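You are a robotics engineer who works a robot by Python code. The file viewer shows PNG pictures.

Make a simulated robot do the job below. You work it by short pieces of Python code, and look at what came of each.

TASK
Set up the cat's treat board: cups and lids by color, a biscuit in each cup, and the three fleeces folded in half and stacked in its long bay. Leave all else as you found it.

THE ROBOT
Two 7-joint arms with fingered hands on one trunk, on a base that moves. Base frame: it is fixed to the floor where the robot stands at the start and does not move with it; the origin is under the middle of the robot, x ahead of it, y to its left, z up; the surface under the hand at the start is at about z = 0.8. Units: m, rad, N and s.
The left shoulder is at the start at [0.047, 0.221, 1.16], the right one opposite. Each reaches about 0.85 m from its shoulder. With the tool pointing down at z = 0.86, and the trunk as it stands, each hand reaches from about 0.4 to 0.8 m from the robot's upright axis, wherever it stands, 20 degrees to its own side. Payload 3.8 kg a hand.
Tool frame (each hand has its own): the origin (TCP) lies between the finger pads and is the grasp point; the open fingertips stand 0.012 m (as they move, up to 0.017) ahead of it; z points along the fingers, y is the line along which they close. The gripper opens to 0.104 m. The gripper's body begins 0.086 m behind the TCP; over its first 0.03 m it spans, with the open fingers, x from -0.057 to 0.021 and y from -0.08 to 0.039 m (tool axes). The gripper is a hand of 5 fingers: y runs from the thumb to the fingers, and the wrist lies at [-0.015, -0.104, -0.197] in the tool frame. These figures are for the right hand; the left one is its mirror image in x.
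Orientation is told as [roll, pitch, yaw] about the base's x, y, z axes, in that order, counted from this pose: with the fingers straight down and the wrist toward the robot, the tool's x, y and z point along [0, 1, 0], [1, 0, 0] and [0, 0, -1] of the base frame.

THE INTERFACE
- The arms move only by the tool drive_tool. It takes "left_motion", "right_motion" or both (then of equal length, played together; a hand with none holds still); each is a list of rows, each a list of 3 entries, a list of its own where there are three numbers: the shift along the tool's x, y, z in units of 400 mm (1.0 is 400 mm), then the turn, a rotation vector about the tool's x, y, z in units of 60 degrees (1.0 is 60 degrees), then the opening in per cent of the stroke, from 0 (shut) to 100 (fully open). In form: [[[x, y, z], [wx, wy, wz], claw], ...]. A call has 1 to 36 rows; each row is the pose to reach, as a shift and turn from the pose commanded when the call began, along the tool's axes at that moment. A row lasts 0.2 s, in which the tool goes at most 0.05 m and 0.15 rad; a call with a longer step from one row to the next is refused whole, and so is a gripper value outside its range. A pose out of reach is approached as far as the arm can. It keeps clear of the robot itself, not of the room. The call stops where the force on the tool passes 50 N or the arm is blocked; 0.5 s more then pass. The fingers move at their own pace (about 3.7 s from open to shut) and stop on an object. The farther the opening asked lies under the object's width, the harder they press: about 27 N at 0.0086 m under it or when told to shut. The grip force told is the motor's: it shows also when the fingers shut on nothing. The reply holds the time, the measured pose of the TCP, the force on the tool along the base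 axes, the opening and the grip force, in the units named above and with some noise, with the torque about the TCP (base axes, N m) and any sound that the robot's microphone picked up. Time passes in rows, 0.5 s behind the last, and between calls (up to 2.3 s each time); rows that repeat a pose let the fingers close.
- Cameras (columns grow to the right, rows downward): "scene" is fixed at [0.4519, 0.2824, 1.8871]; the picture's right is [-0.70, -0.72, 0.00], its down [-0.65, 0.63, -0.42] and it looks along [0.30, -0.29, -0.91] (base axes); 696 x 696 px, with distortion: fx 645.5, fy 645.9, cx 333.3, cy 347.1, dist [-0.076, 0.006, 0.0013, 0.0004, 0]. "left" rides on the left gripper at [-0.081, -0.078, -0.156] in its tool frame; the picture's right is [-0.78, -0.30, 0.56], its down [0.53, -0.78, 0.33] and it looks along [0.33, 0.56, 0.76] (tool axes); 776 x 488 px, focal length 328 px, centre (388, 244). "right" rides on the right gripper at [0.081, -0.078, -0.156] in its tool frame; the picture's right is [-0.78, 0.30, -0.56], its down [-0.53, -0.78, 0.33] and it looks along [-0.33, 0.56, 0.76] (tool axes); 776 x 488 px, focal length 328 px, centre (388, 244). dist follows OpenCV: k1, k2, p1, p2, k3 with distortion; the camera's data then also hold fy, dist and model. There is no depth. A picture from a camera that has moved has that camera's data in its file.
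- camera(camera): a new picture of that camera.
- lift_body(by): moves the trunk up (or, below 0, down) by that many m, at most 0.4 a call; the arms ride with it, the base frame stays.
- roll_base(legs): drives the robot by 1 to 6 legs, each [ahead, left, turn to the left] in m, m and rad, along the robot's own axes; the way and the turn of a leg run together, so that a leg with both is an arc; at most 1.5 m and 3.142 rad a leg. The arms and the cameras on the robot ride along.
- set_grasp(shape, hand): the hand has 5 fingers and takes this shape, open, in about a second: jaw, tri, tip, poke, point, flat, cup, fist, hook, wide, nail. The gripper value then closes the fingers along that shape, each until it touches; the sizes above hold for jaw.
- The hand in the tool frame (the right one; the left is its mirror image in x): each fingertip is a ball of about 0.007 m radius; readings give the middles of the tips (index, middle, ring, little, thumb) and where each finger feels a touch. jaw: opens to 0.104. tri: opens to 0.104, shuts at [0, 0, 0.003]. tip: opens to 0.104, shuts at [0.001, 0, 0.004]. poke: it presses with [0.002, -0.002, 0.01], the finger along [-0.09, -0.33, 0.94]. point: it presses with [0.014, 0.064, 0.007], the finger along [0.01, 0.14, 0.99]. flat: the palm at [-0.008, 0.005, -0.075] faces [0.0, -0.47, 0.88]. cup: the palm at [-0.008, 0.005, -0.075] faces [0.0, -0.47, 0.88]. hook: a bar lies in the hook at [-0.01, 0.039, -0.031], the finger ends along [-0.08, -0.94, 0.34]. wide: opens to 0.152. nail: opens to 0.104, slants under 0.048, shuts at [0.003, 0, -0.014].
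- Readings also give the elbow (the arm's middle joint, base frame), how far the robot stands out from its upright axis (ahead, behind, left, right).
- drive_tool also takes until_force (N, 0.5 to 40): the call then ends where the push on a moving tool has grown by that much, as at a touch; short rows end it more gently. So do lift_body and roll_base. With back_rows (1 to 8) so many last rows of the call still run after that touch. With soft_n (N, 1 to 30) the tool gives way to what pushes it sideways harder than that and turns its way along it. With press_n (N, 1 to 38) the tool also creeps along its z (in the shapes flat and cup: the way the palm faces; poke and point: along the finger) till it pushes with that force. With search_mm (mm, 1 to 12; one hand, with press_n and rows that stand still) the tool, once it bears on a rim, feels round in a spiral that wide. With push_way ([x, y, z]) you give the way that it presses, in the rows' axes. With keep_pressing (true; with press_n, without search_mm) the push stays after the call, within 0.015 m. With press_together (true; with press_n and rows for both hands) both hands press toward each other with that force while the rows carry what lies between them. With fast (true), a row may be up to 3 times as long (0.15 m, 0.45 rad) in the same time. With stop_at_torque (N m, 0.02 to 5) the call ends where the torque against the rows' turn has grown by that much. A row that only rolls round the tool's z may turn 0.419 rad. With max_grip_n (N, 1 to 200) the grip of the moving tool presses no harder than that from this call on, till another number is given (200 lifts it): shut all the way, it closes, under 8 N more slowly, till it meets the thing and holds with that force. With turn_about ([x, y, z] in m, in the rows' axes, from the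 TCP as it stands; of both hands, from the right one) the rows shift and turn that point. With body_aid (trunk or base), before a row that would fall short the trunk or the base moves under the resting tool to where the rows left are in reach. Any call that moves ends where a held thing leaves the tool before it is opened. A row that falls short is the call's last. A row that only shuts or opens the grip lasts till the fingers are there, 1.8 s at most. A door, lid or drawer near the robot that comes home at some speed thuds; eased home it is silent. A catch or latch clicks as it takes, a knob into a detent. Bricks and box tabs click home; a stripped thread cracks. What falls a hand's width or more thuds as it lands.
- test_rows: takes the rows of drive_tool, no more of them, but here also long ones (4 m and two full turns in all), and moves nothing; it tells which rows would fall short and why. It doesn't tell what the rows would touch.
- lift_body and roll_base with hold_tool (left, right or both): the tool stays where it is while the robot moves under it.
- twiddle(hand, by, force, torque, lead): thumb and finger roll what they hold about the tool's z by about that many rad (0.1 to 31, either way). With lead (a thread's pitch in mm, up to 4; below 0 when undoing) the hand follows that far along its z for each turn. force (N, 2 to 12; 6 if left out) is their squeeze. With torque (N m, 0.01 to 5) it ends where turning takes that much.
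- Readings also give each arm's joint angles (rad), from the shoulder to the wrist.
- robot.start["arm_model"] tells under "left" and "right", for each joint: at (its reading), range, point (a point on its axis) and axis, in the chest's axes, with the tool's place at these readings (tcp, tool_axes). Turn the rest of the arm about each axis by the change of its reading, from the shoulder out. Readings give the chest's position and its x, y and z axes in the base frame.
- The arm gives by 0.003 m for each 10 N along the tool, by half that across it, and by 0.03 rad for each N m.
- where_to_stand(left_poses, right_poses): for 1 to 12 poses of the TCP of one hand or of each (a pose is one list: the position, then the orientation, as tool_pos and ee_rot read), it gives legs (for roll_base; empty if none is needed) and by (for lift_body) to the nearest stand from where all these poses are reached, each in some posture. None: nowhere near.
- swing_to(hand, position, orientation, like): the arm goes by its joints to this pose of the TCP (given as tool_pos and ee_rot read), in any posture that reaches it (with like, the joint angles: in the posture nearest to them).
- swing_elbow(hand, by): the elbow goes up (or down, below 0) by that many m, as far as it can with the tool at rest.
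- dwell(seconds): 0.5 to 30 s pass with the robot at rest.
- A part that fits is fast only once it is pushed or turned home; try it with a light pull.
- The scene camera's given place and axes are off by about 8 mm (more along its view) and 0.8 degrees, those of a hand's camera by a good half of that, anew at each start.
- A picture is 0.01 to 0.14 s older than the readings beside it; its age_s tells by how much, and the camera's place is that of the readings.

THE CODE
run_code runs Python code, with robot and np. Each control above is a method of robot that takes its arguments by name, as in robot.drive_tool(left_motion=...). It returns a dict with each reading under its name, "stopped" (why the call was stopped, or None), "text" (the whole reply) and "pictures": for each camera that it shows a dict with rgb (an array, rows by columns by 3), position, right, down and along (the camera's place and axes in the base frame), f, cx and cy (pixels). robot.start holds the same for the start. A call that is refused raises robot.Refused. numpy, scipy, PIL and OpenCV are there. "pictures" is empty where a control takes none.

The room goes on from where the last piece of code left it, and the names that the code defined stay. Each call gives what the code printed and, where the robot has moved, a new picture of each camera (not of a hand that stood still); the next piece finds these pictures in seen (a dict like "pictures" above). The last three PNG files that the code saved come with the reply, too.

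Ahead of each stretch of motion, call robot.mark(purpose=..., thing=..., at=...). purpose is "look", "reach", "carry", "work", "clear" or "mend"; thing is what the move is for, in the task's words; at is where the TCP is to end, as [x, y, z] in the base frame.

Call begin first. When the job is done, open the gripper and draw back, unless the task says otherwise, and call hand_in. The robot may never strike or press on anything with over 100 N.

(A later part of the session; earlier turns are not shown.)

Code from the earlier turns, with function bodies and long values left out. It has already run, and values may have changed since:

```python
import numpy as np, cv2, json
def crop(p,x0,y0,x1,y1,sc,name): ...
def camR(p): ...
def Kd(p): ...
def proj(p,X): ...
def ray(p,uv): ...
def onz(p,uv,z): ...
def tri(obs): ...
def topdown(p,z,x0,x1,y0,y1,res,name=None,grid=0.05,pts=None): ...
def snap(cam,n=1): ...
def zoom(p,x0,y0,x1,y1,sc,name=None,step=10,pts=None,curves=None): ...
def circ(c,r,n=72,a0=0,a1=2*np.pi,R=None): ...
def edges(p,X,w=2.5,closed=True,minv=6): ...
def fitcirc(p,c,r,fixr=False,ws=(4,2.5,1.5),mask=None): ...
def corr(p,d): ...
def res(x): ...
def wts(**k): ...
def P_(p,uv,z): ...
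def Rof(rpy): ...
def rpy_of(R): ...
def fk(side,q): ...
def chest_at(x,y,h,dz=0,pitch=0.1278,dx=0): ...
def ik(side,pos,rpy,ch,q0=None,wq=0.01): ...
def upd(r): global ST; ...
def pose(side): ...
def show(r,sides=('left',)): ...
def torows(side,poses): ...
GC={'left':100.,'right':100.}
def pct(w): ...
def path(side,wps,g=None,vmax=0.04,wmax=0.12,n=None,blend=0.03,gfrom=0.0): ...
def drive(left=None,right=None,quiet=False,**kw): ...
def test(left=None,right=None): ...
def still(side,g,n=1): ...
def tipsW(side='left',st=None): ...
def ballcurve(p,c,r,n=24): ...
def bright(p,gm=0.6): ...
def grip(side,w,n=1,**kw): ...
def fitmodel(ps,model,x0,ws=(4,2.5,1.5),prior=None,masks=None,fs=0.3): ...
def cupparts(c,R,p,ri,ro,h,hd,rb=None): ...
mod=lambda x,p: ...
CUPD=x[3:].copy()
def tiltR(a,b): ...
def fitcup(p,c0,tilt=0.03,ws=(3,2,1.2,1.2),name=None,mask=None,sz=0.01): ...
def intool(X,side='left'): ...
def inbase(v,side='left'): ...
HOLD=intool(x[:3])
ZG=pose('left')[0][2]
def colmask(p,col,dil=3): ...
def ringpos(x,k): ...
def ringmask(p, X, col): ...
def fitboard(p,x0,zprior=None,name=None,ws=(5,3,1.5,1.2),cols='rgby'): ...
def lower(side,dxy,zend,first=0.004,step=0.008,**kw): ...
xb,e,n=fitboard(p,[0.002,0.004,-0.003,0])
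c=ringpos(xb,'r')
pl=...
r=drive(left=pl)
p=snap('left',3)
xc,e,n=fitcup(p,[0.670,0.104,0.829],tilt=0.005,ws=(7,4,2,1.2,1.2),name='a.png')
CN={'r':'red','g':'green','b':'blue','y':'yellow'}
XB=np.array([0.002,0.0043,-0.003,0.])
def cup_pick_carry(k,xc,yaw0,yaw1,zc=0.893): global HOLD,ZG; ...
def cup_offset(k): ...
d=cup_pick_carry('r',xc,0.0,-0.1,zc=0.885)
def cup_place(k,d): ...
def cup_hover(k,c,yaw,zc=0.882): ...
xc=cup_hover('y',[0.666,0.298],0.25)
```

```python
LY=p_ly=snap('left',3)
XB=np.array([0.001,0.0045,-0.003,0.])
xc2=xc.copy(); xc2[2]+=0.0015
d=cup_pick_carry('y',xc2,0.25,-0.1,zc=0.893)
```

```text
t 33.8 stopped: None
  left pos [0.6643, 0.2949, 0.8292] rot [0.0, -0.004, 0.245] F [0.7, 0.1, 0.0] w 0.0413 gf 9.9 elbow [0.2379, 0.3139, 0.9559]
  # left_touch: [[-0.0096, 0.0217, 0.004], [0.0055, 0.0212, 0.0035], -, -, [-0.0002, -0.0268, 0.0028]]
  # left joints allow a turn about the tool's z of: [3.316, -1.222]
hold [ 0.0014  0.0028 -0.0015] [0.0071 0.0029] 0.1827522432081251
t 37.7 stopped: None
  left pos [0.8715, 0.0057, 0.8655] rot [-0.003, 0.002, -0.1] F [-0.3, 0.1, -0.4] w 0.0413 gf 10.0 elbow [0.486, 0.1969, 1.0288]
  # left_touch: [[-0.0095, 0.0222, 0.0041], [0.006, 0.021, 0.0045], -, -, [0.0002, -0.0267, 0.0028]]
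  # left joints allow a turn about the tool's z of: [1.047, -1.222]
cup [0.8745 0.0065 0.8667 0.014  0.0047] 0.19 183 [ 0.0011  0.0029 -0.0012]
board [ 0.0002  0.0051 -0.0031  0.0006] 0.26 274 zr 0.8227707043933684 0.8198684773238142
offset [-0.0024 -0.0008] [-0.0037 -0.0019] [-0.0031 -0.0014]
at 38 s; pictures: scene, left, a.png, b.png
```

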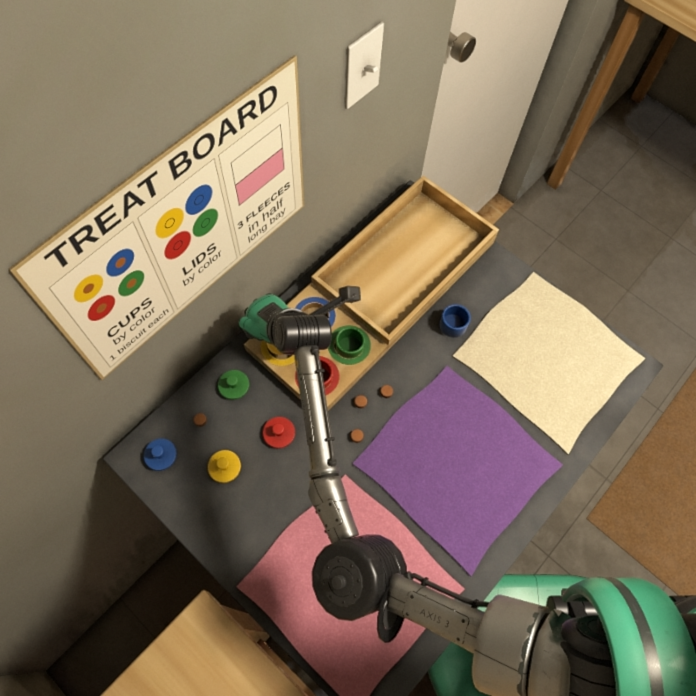

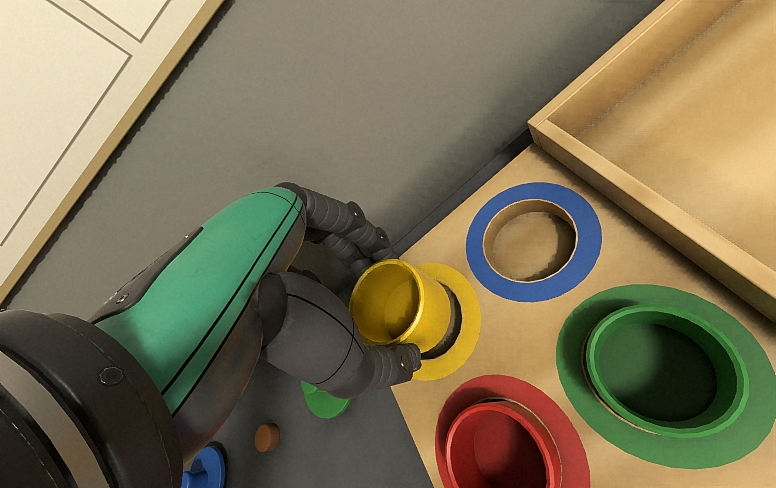

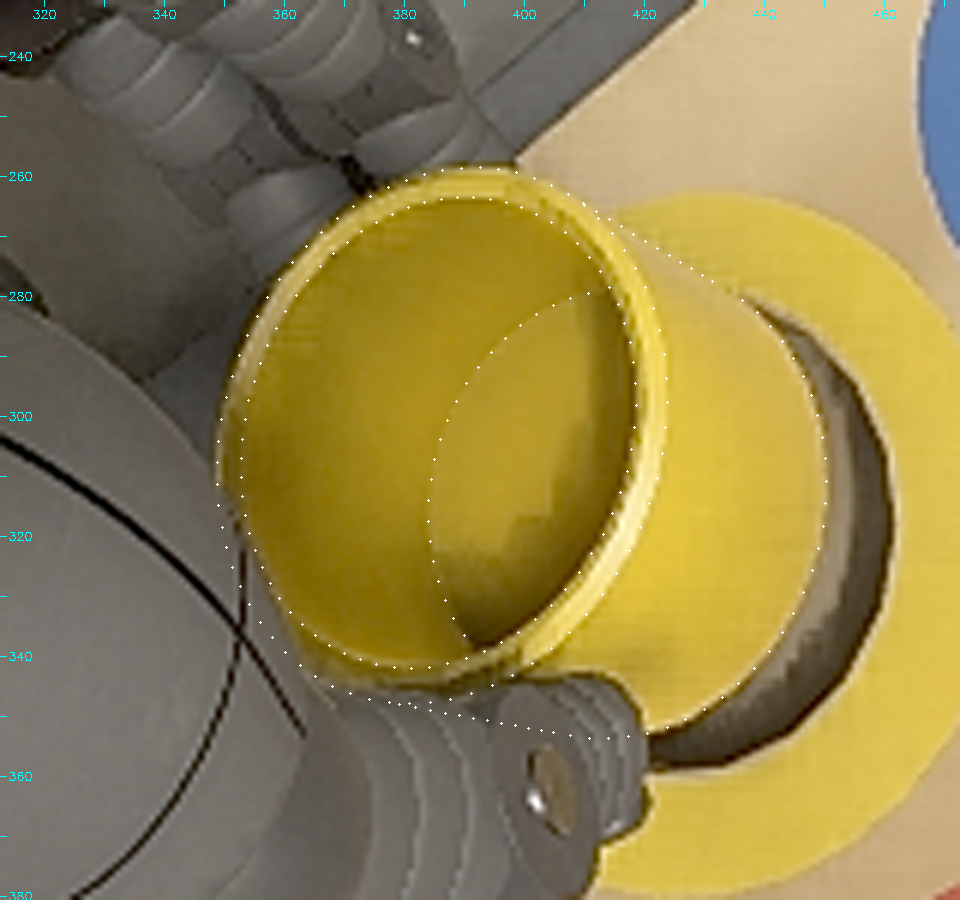

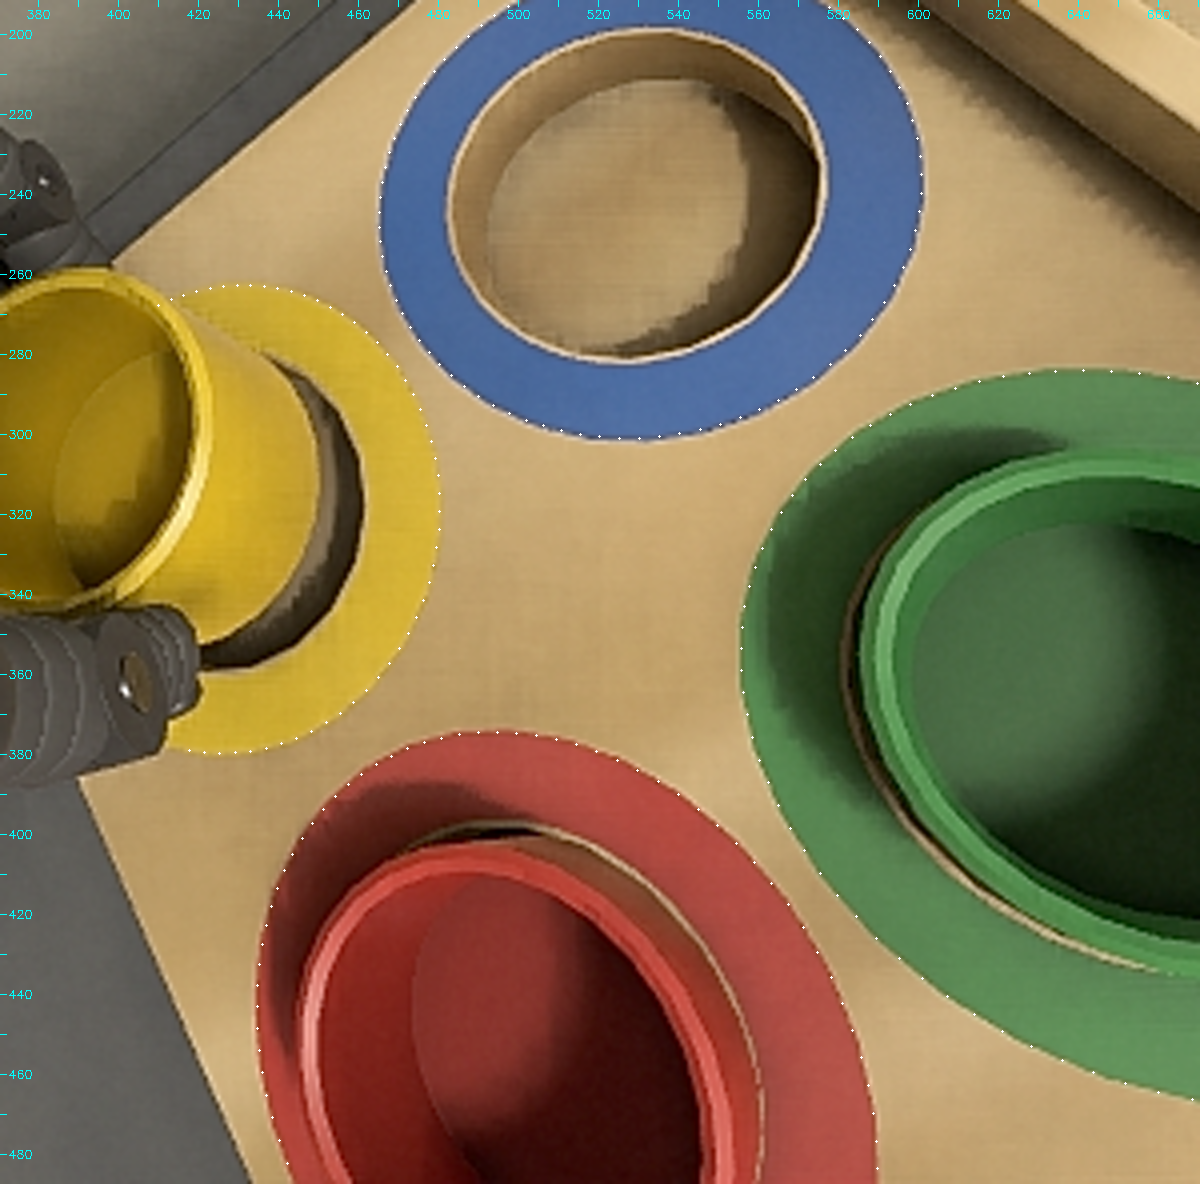

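```python
cup_place('y',d)
xc=cup_hover('b',[0.6935,-0.2618],-0.95,zc=0.885)
```

```text
t 39.4 stopped: None
  left pos [0.8686, 0.0046, 0.8371] rot [-0.005, 0.0, -0.098] F [-0.2, 1.2, 1.1] w 0.0409 gf 10.5 elbow [0.4808, 0.196, 1.0199]
  # left_touch: [[-0.0087, 0.0231, 0.0038], [0.0062, 0.0197, 0.0052], -, -, [0.0002, -0.0267, 0.0029]]
  # left joints allow a turn about the tool's z of: [1.047, -1.222]
t 40.9 stopped: None
  left pos [0.8685, 0.0042, 0.8371] rot [-0.005, 0.0, -0.098] F [0.6, 0.1, 1.0] w 0.0717 gf 0.0 elbow [0.4808, 0.196, 1.0199]
  # left_mean force: [0.0, 0.61, 0.73]
  # left_touch: [-, [0.0129, 0.045, 0.0117], -, -, -]
  # right_mean force: [-0.07, -0.15, 0.22]
  # left joints allow a turn about the tool's z of: [1.047, -1.222]
t 44.0 stopped: None
  left pos [0.6933, -0.262, 0.8646] rot [0.005, 0.009, -0.944] F [0.0, 0.5, -0.1] w 0.07 gf 0.0 elbow [0.4821, 0.1079, 0.993]
  # left joints allow a turn about the tool's z of: [1.222, -2.094]
[ 0.6964 -0.2616  0.8248 -0.1016  0.0004] 0.32332317299420194 119
at 44 s; pictures: scene, left, a.png
```

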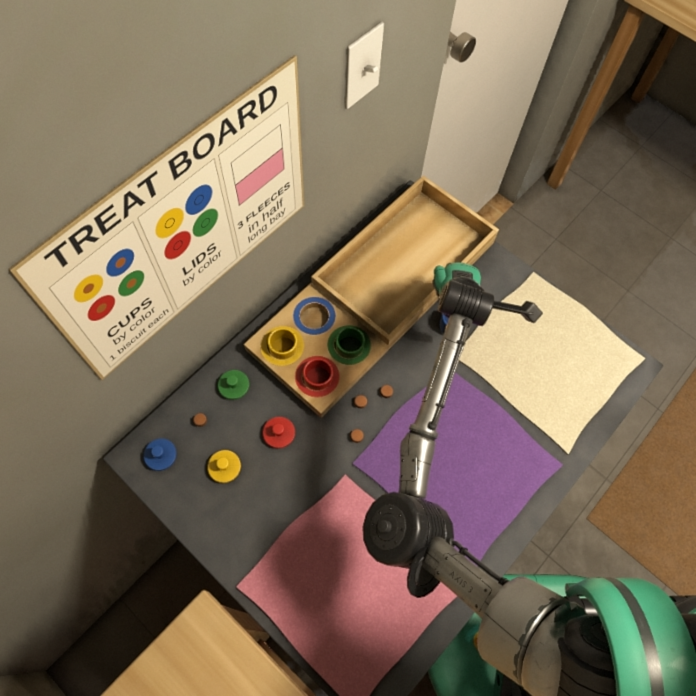

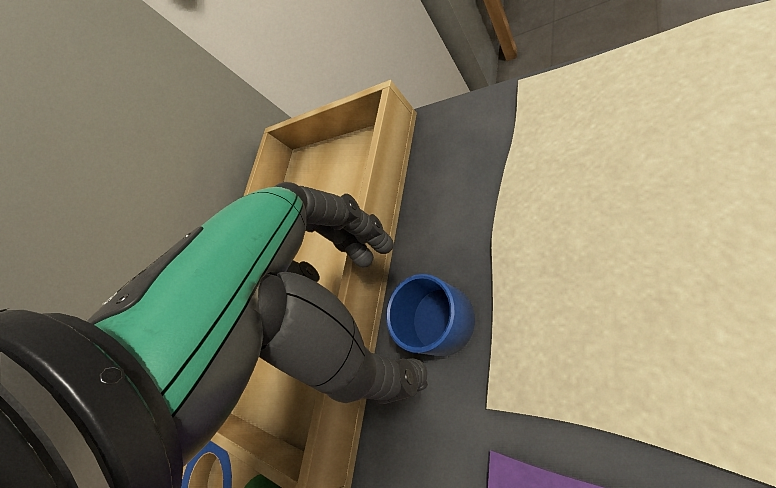

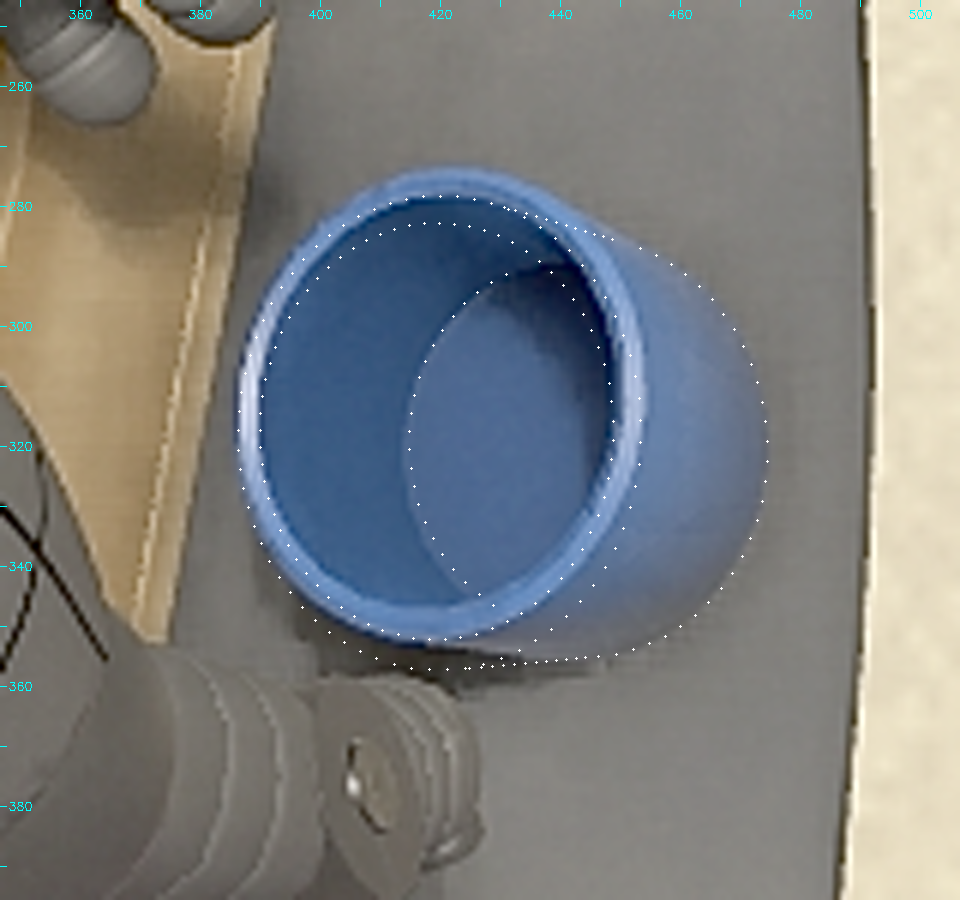

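```python
p=snap('left',3); LB=p
xc,e,n=fitcup(p,onz(p,(419.7,313),0.8275)[0],tilt=0.005,ws=(2,1.5,1.2),name='c.png'); print(xc,e,n)
assert e<0.25 and abs(xc[3])<0.02
xc2=xc.copy(); xc2[2]+=0.002
XB=np.array([0.001,0.0045,-0.003,0.])
d=cup_pick_carry('b',xc2,-0.95,-0.2,zc=0.897)
```

```text
[ 0.6955 -0.2647  0.8275 -0.0007  0.0026] 0.18233368053464732 206
t 47.1 stopped: None
  left pos [0.6945, -0.2647, 0.8282] rot [-0.003, -0.002, -0.951] F [0.2, 0.4, -0.5] w 0.0406 gf 10.1 elbow [0.474, 0.108, 0.982]
  # left_touch: [[-0.0095, 0.0213, 0.0033], [0.0059, 0.0211, 0.0045], -, -, [-0.0008, -0.0266, 0.0039]]
  # left joints allow a turn about the tool's z of: [1.222, -2.094]
hold [0.0013 0.0028 0.0004] [-0.0301 -0.0072] 0.2868419728918619
t 50.4 stopped: None
  left pos [0.8748, -0.079, 0.8646] rot [0.002, -0.002, -0.201] F [0.1, 0.3, -0.3] w 0.0399 gf 10.0 elbow [0.4991, 0.131, 1.0229]
  # left_touch: [[-0.0089, 0.0212, 0.0046], [0.0058, 0.0198, 0.0043], -, -, [-0.0001, -0.0268, 0.0027]]
  # left joints allow a turn about the tool's z of: [0.873, -1.047]
cup [ 0.878  -0.0797  0.8647  0.0125 -0.0015] 0.19 171 [-0.0001  0.0033 -0.0001]
board [ 0.0013  0.0054 -0.0033  0.003 ] 0.24 145 zr 0.8206150152033633 0.8196829713997358
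offset [-0.0007  0.0024] [-0.0011  0.0021] [-0.0009  0.0022]
at 50 s; pictures: scene, left, c.png, a.png, b.png
```

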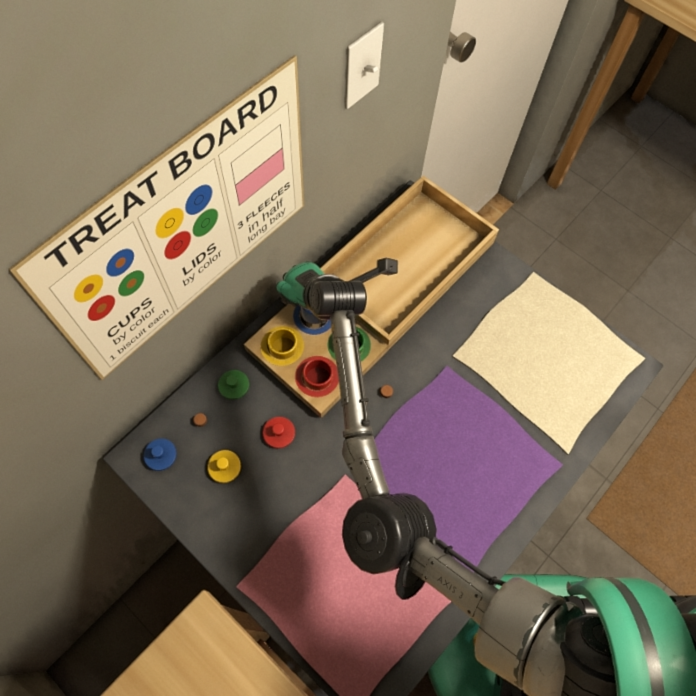

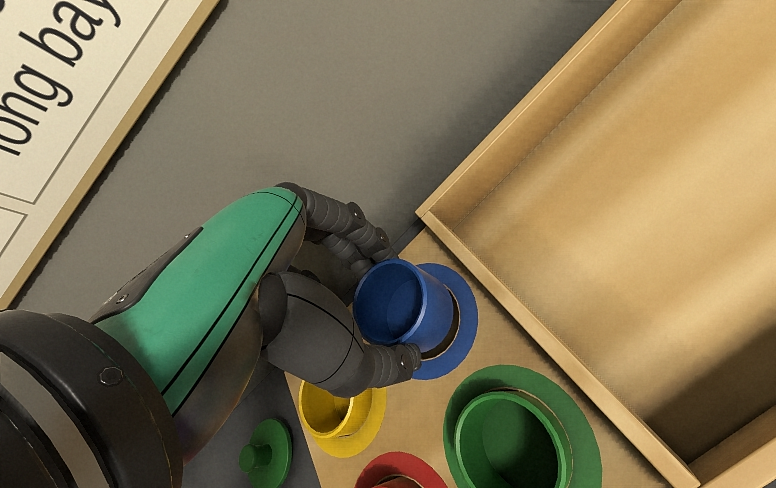

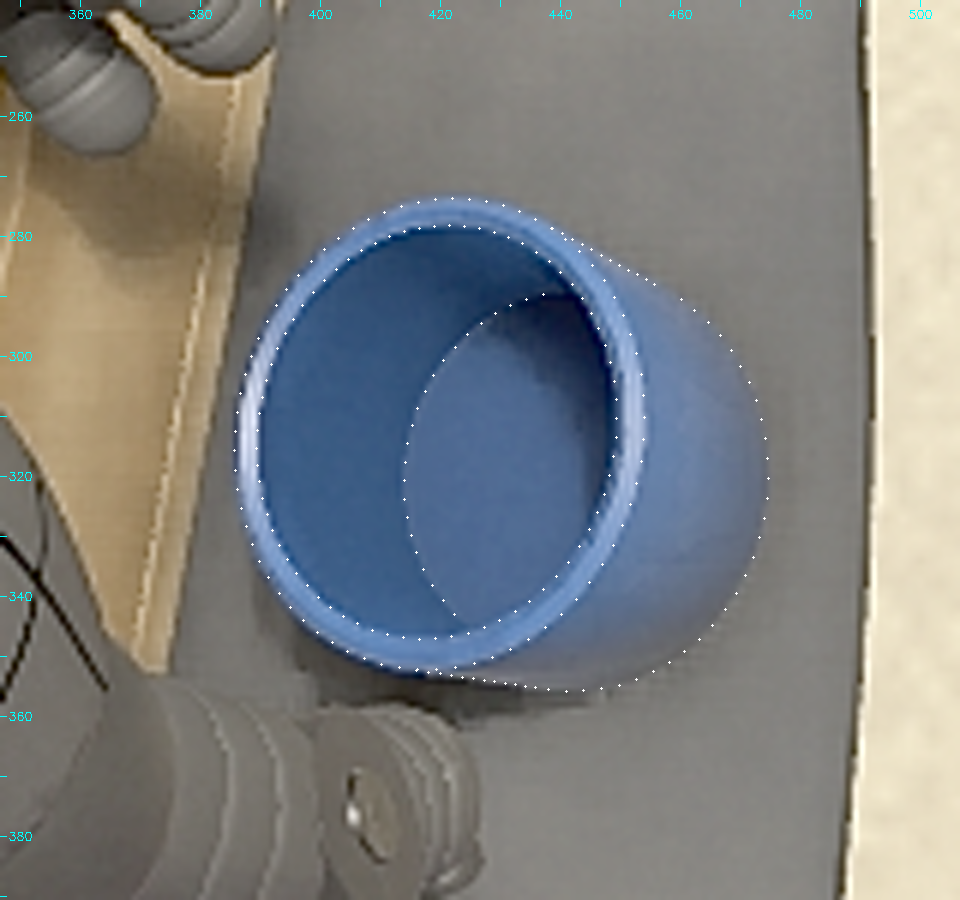

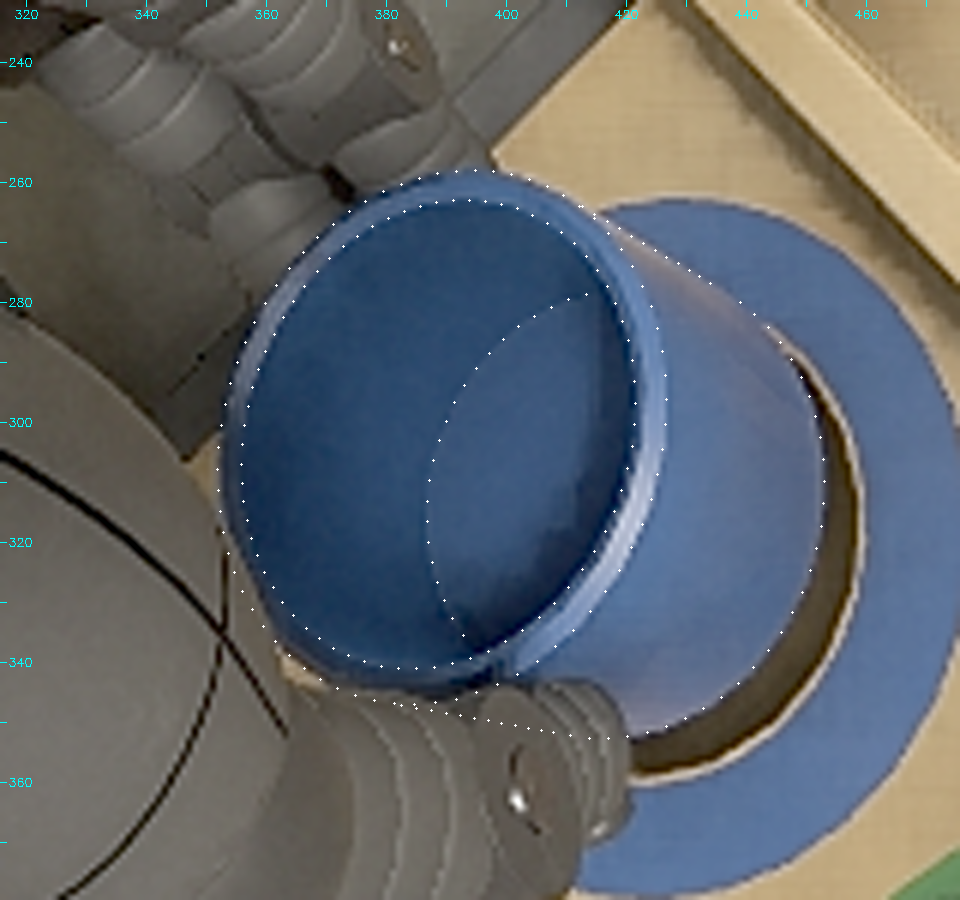

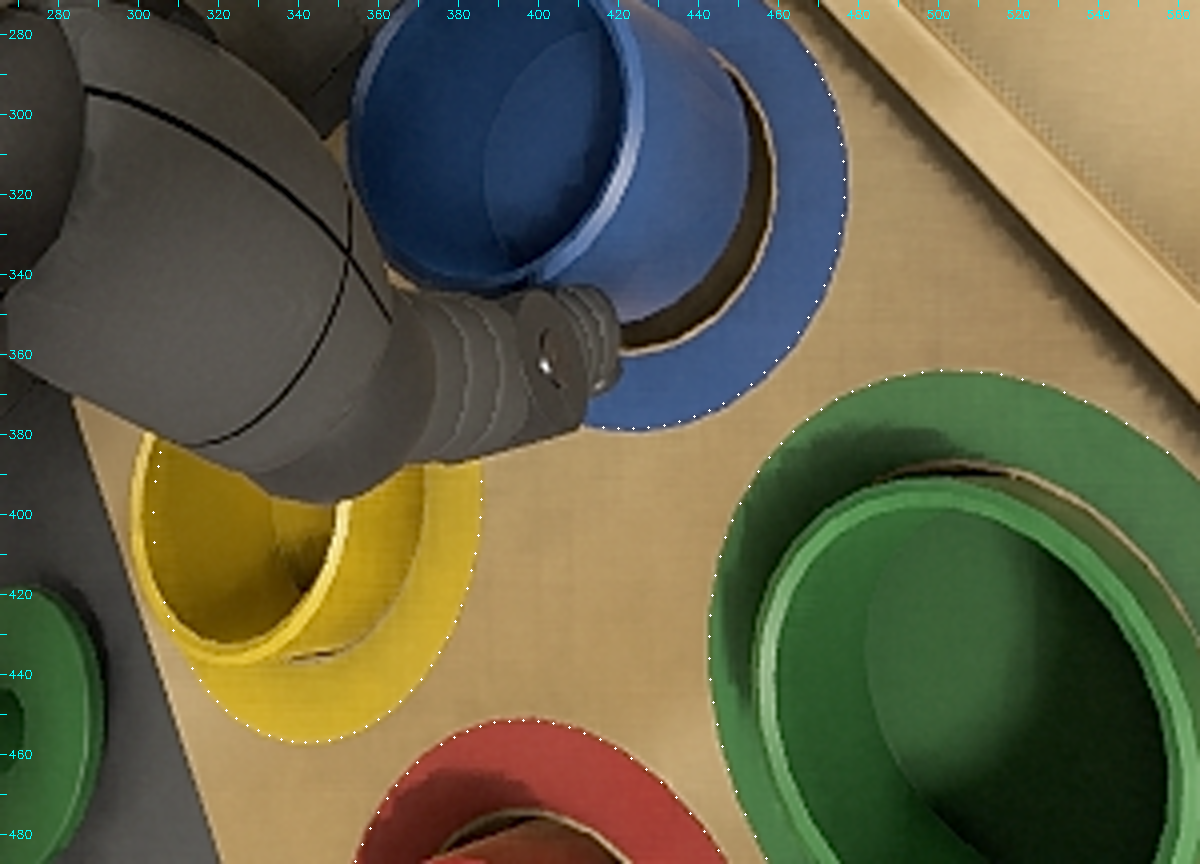

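```python
ZG+=0.0012
cup_place('b',d)
def fitbis(p,c0,name='a.png'):
    def mod(x,p):
        c=np.array([x[0],x[1],x[2]]); v=p['position']-c; a=np.arctan2(v[1],v[0]); t=np.arccos(min(0.0106/np.hypot(v[0],v[1]),1))
        return [(circ(c,0.0106,48),True,None),(circ(c-[0,0,x[3]],0.0106,20,a-t,a+t),False,None)]
    h=cv2.cvtColor(p['rgb'],cv2.COLOR_RGB2HSV).astype(int); m=((h[...,0]>6)&(h[...,0]<16)&(h[...,1]>110)&(h[...,2]>50)).astype(np.uint8)
    u=proj(p,np.array(c0)-[0,0,0.005])[0]; N,lab,stt,cen=cv2.connectedComponentsWithStats(m)
    ks=[k for k in range(1,N) if 150<stt[k,4]<3000]; k=min(ks,key=lambda k:np.linalg.norm(cen[k]-u))
    c1=onz(p,cen[k],c0[2]-0.005)[0]+[0,0,0.005]
    x,e,n=fitmodel([p],mod,np.r_[c1,0.01],ws=(2,1.5,1.2),prior=lambda x:np.r_[(x[2]-c0[2])/0.0005*0.3,(x[3]-0.01)/0.002*0.3])
    u=u.astype(int); zoom(bright(p),u[0]-70,u[1]-70,u[0]+70,u[1]+70,6,name,curves=[proj(p,X) for X,_,_ in mod(x,p)])
    print('biscuit',x,round(e,2),n,'blob',c1); return x
def hover(thing,c,yaw,zc,zh,w,zend,gfrom=0.15):
    robot.mark(purpose='reach',thing=thing,at=[c[0],c[1],zend])
    p0=pose('left')[0]
    pl=path('left',[([p0[0],p0[1],max(zc,p0[2])],None),([c[0],c[1],zc],[0,0,yaw]),([c[0],c[1],zh],[0,0,yaw])],g=pct(w),vmax=0.036,blend=0.025,gfrom=gfrom)
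    t=test(left=pl); assert t.startswith('every'),t
    return drive(left=pl)
r=hover('biscuit',[0.686,-0.075],-0.8,0.88,0.84,0.038,0.808,gfrom=0.25); print(r['left_fingertips'])
p=snap('left',3); xb_=fitbis(p,[0.686,-0.075,0.8025])
```

```text
t 52.0 stopped: stopped in row 4 (left hand): the force on the tool changed by as much as was asked; the commanded pose now lies on the row's line, as far along as the tool got
  left pos [0.8737, -0.0769, 0.8499] rot [0.002, -0.002, -0.201] F [0.5, 0.2, -0.7] w 0.0395 gf 10.2 elbow [0.496, 0.134, 1.0199]
  # left_touch: [[-0.009, 0.0216, 0.0046], [0.0063, 0.0205, 0.0034], -, -, [-0.0001, -0.0267, 0.0029]]
  # left joints allow a turn about the tool's z of: [0.873, -1.047]
  # stopped in row 4 (left hand): the force on the tool changed by as much as was asked; the commanded pose now lies on the row's line, as far along as the tool got
Traceback (most recent call last):
  File "code24", line 3, in <module>
    cup_place('b',d)
    ~~~~~~~~~^^^^^^^
  File "code20", line 6, in cup_place
    assert r['left_tool_pos'][2]<ZG+0.014,'not down'
           ^^^^^^^^^^^^^^^^^^^^^^^^^^^^^^
AssertionError: not down
at 52 s; pictures: scene, left
```

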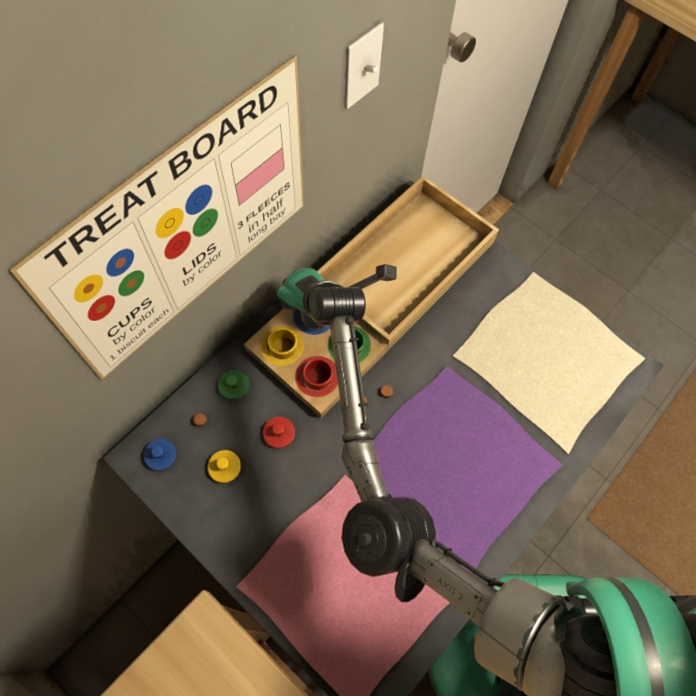

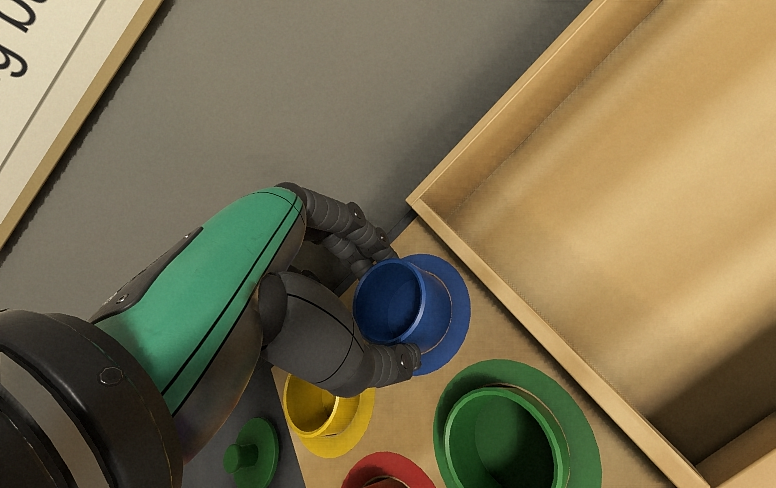

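```python
ZG-=0.0012
d=cup_offset('b')
```

```text
cup [ 0.8774 -0.0776  0.8504 -0.0019  0.0164] 0.17 160 [ 0.      0.0037 -0.0005]
board [ 0.0013  0.0054 -0.0033  0.0034] 0.3 141 zr 0.8210065437272528 0.8197430881662345
offset [0.0006 0.0007] [-0.0001  0.0003] [0.0003 0.0005]
at 52 s; pictures: a.png, b.png
```

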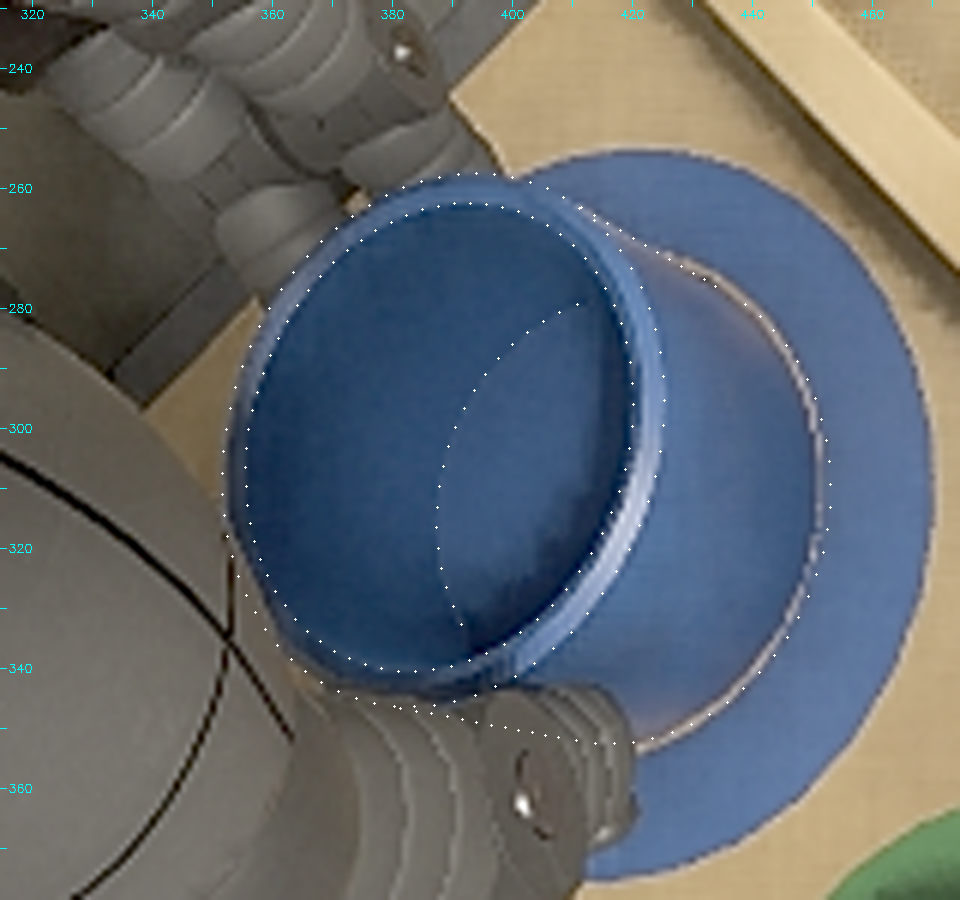

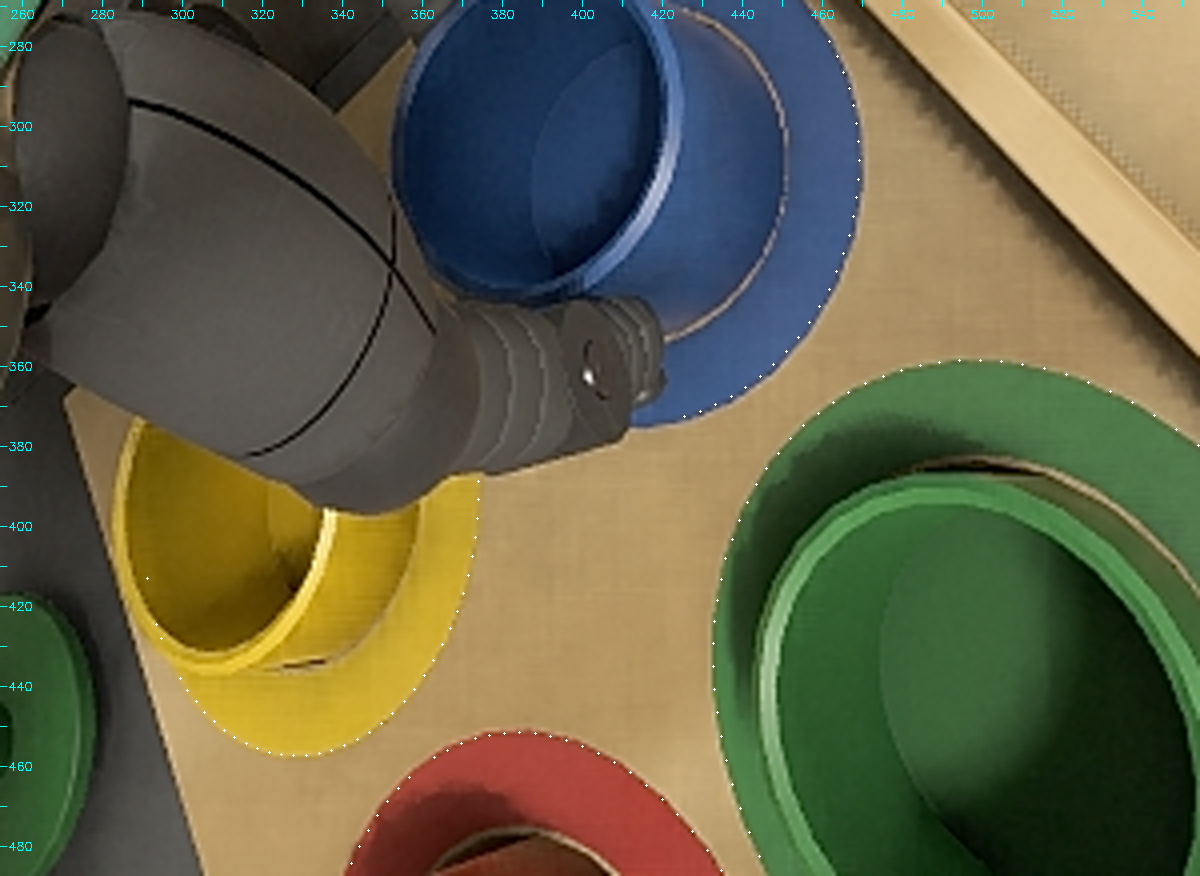

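```python
robot.mark(purpose='carry',thing='blue cup',at=[0.874,-0.0766,0.8375])
r=lower('left',[0.0002,0.0003],0.8372,first=0.006,until_force=6)
assert r['left_tool_pos'][2]<0.842
robot.mark(purpose='clear',thing='blue cup',at=[0.874,-0.0766,0.88])
grip('left',0.066)
def fitbis(p,c0,name='a.png'):
    def mod(x,p):
        c=np.array([x[0],x[1],x[2]]); v=p['position']-c; a=np.arctan2(v[1],v[0]); t=np.arccos(min(0.0106/np.hypot(v[0],v[1]),1))
        return [(circ(c,0.0106,48),True,None),(circ(c-[0,0,x[3]],0.0106,20,a-t,a+t),False,None)]
    h=cv2.cvtColor(p['rgb'],cv2.COLOR_RGB2HSV).astype(int); m=((h[...,0]>6)&(h[...,0]<16)&(h[...,1]>110)&(h[...,2]>50)).astype(np.uint8)
    u=proj(p,np.array(c0)-[0,0,0.005])[0]; N,lab,stt,cen=cv2.connectedComponentsWithStats(m)
    ks=[k for k in range(1,N) if 150<stt[k,4]<3000]; k=min(ks,key=lambda k:np.linalg.norm(cen[k]-u))
    c1=onz(p,cen[k],c0[2]-0.005)[0]+[0,0,0.005]
    x,e,n=fitmodel([p],mod,np.r_[c1,0.01],ws=(2,1.5,1.2),prior=lambda x:np.r_[(x[2]-c0[2])/0.0005*0.3,(x[3]-0.01)/0.002*0.3])
    u=u.astype(int); zoom(bright(p),u[0]-70,u[1]-70,u[0]+70,u[1]+70,6,name,curves=[proj(p,X) for X,_,_ in mod(x,p)])
    print('biscuit',x,round(e,2),n,'blob',c1); return x
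def hover(thing,c,yaw,zc,zh,w,zend,gfrom=0.15):
    robot.mark(purpose='reach',thing=thing,at=[c[0],c[1],zend])
    p0=pose('left')[0]
    pl=path('left',[([p0[0],p0[1],max(zc,p0[2])],None),([c[0],c[1],zc],[0,0,yaw]),([c[0],c[1],zh],[0,0,yaw])],g=pct(w),vmax=0.036,blend=0.025,gfrom=gfrom)
    t=test(left=pl); assert t.startswith('every'),t
    return drive(left=pl)
r=hover('biscuit',[0.686,-0.075],-0.8,0.88,0.838,0.038,0.808,gfrom=0.25); print(r['left_fingertips'])
p=snap('left',3); xb_=fitbis(p,[0.686,-0.075,0.8025])
```

```text
t 52.9 stopped: None
  left pos [0.8737, -0.0764, 0.8381] rot [0.002, -0.002, -0.201] F [0.0, -0.1, -0.5] w 0.0395 gf 10.0 elbow [0.495, 0.1329, 1.0158]
  # left_touch: [[-0.0091, 0.0227, 0.0037], [0.0062, 0.0212, 0.0029], -, -, [0.0, -0.0266, 0.0032]]
  # left joints allow a turn about the tool's z of: [0.873, -1.047]
t 54.4 stopped: None
  left pos [0.8737, -0.0764, 0.8383] rot [0.002, -0.002, -0.201] F [-0.1, -0.1, -0.3] w 0.0679 gf 0.1 elbow [0.4951, 0.1332, 1.017]
  # left_mean force: [-0.02, -0.05, -0.42]
  # right_mean force: [0.03, -0.04, 0.15]
  # left joints allow a turn about the tool's z of: [0.873, -1.047]
t 56.9 stopped: None
  left pos [0.6861, -0.0748, 0.8377] rot [-0.005, -0.002, -0.803] F [-0.3, -0.2, -0.8] w 0.0374 gf 0.2 elbow [0.4299, 0.2771, 1.0188]
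  # left joints allow a turn about the tool's z of: [2.967, -1.571]
[[-0.0093, 0.0256, 0.004], [0.0087, 0.0263, 0.004], [0.0248, -0.0066, -0.0542], [0.0375, -0.008, -0.0615], [-0.0004, -0.0272, 0.003]]
biscuit [ 0.6872 -0.0778  0.8037  0.0097] 0.13 69 blob [ 0.6887 -0.0779  0.8025]
at 57 s; pictures: scene, left, a.png
```

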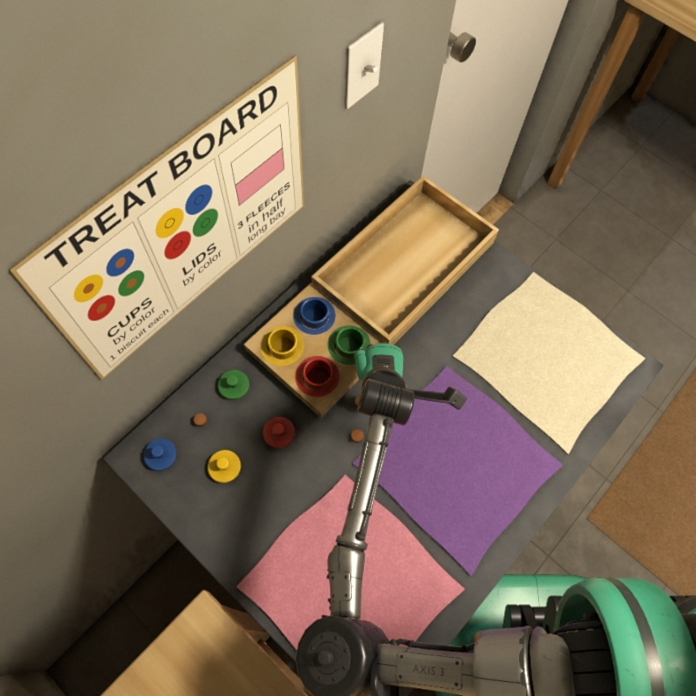

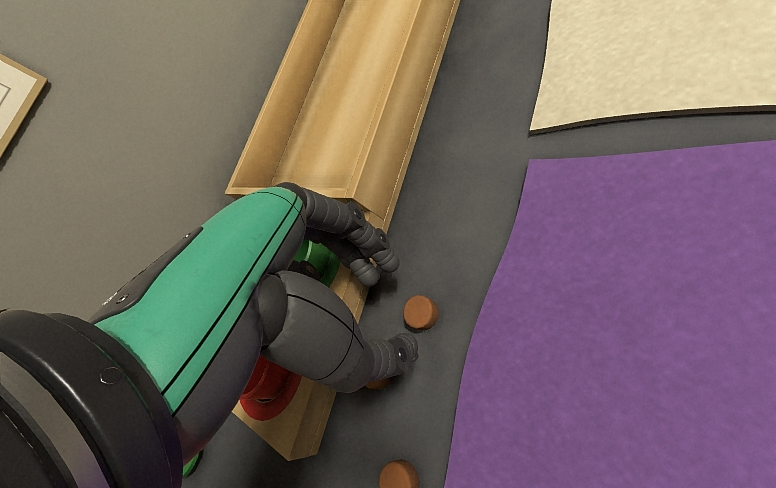

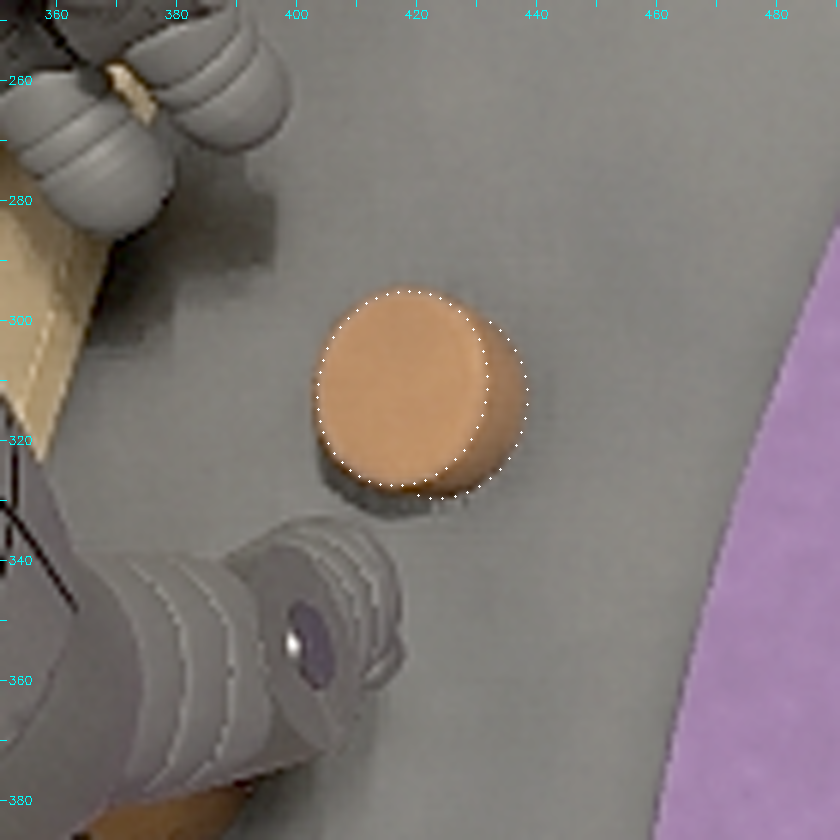

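```python
def bis_target(p,x):
    v=x[:3]-p['position']; c=x[:3]+v*((0.8025-x[2])/v[2])
    return c-pose('left')[1]@np.array([0.001,0.002,0])
t=bis_target(p,xb_); print(t)
robot.mark(purpose='reach',thing='biscuit',at=[t[0],t[1],0.808])
R=Rof([0,0,-0.8]); g=GC['left']
r=drive(left=[(np.r_[t[:2],z],R,g) for z in (0.828,0.818,0.812,0.809,0.806,0.803)],until_force=3)
```

```text
[ 0.6858 -0.077   0.8025]
t 59.0 stopped: stopped in row 6 (left hand): the force on the tool changed by as much as was asked; the commanded pose now lies on the row's line, as far along as the tool got
  left pos [0.6859, -0.0774, 0.8098] rot [0.004, 0.0, -0.803] F [-0.1, -0.4, 0.3] w 0.0374 gf 0.1 elbow [0.427, 0.2719, 1.0089]
  # left_touch: [-, -, -, -, [-0.0028, -0.0305, 0.0124]]
  # left joints allow a turn about the tool's z of: [2.967, -3.665]
  # stopped in row 6 (left hand): the force on the tool changed by as much as was asked; the commanded pose now lies on the row's line, as far along as the tool got
at 59 s; pictures: scene, left
```

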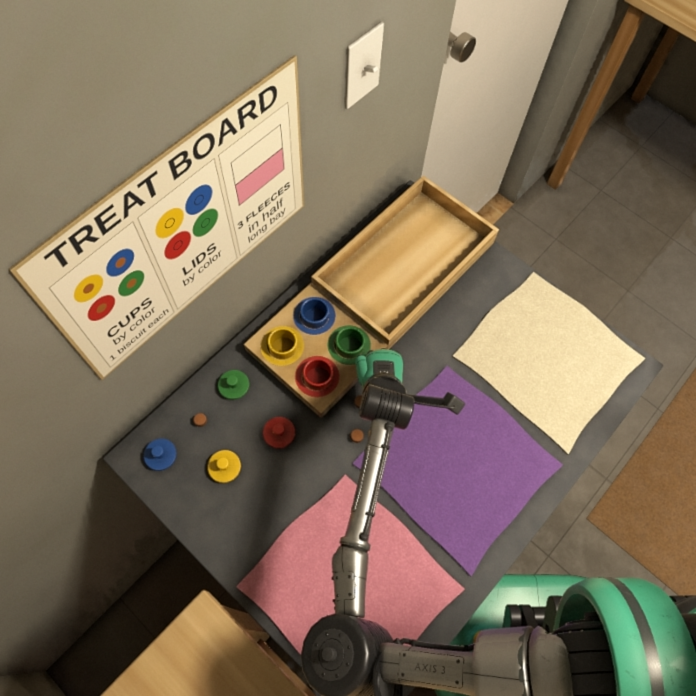

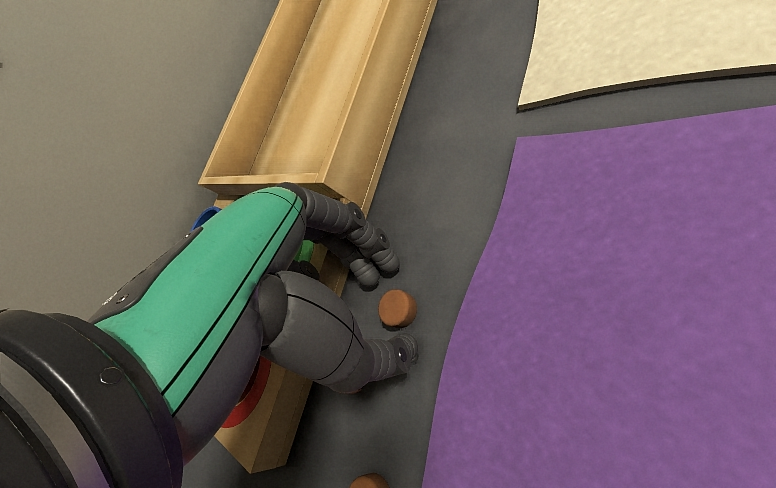

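```python
r=grip('left',0.0,n=1,max_grip_n=6,press_n=2); print(r['left_fingertips'])
p=snap('left',3); zoom(bright(p),320,220,470,390,6,'a.png')
```

```text
t 61.1 stopped: None
  left pos [0.6857, -0.0777, 0.8096] rot [0.002, -0.002, -0.803] F [-0.4, 0.4, 2.3] w 0.0123 gf 5.7 elbow [0.4261, 0.2719, 1.0078]
  # left_touch: [[-0.0076, 0.0096, 0.0049], [0.0039, 0.0062, 0.0035], -, -, [-0.0015, -0.0131, 0.0058]]
  # left joints allow a turn about the tool's z of: [2.967, -3.665]
[[-0.0088, 0.0142, 0.0036], [0.0085, 0.0094, 0.003], [0.0251, -0.0067, -0.0626], [0.036, -0.0081, -0.0673], [0.0004, -0.0155, 0.003]]
at 61 s; pictures: scene, left, a.png
```

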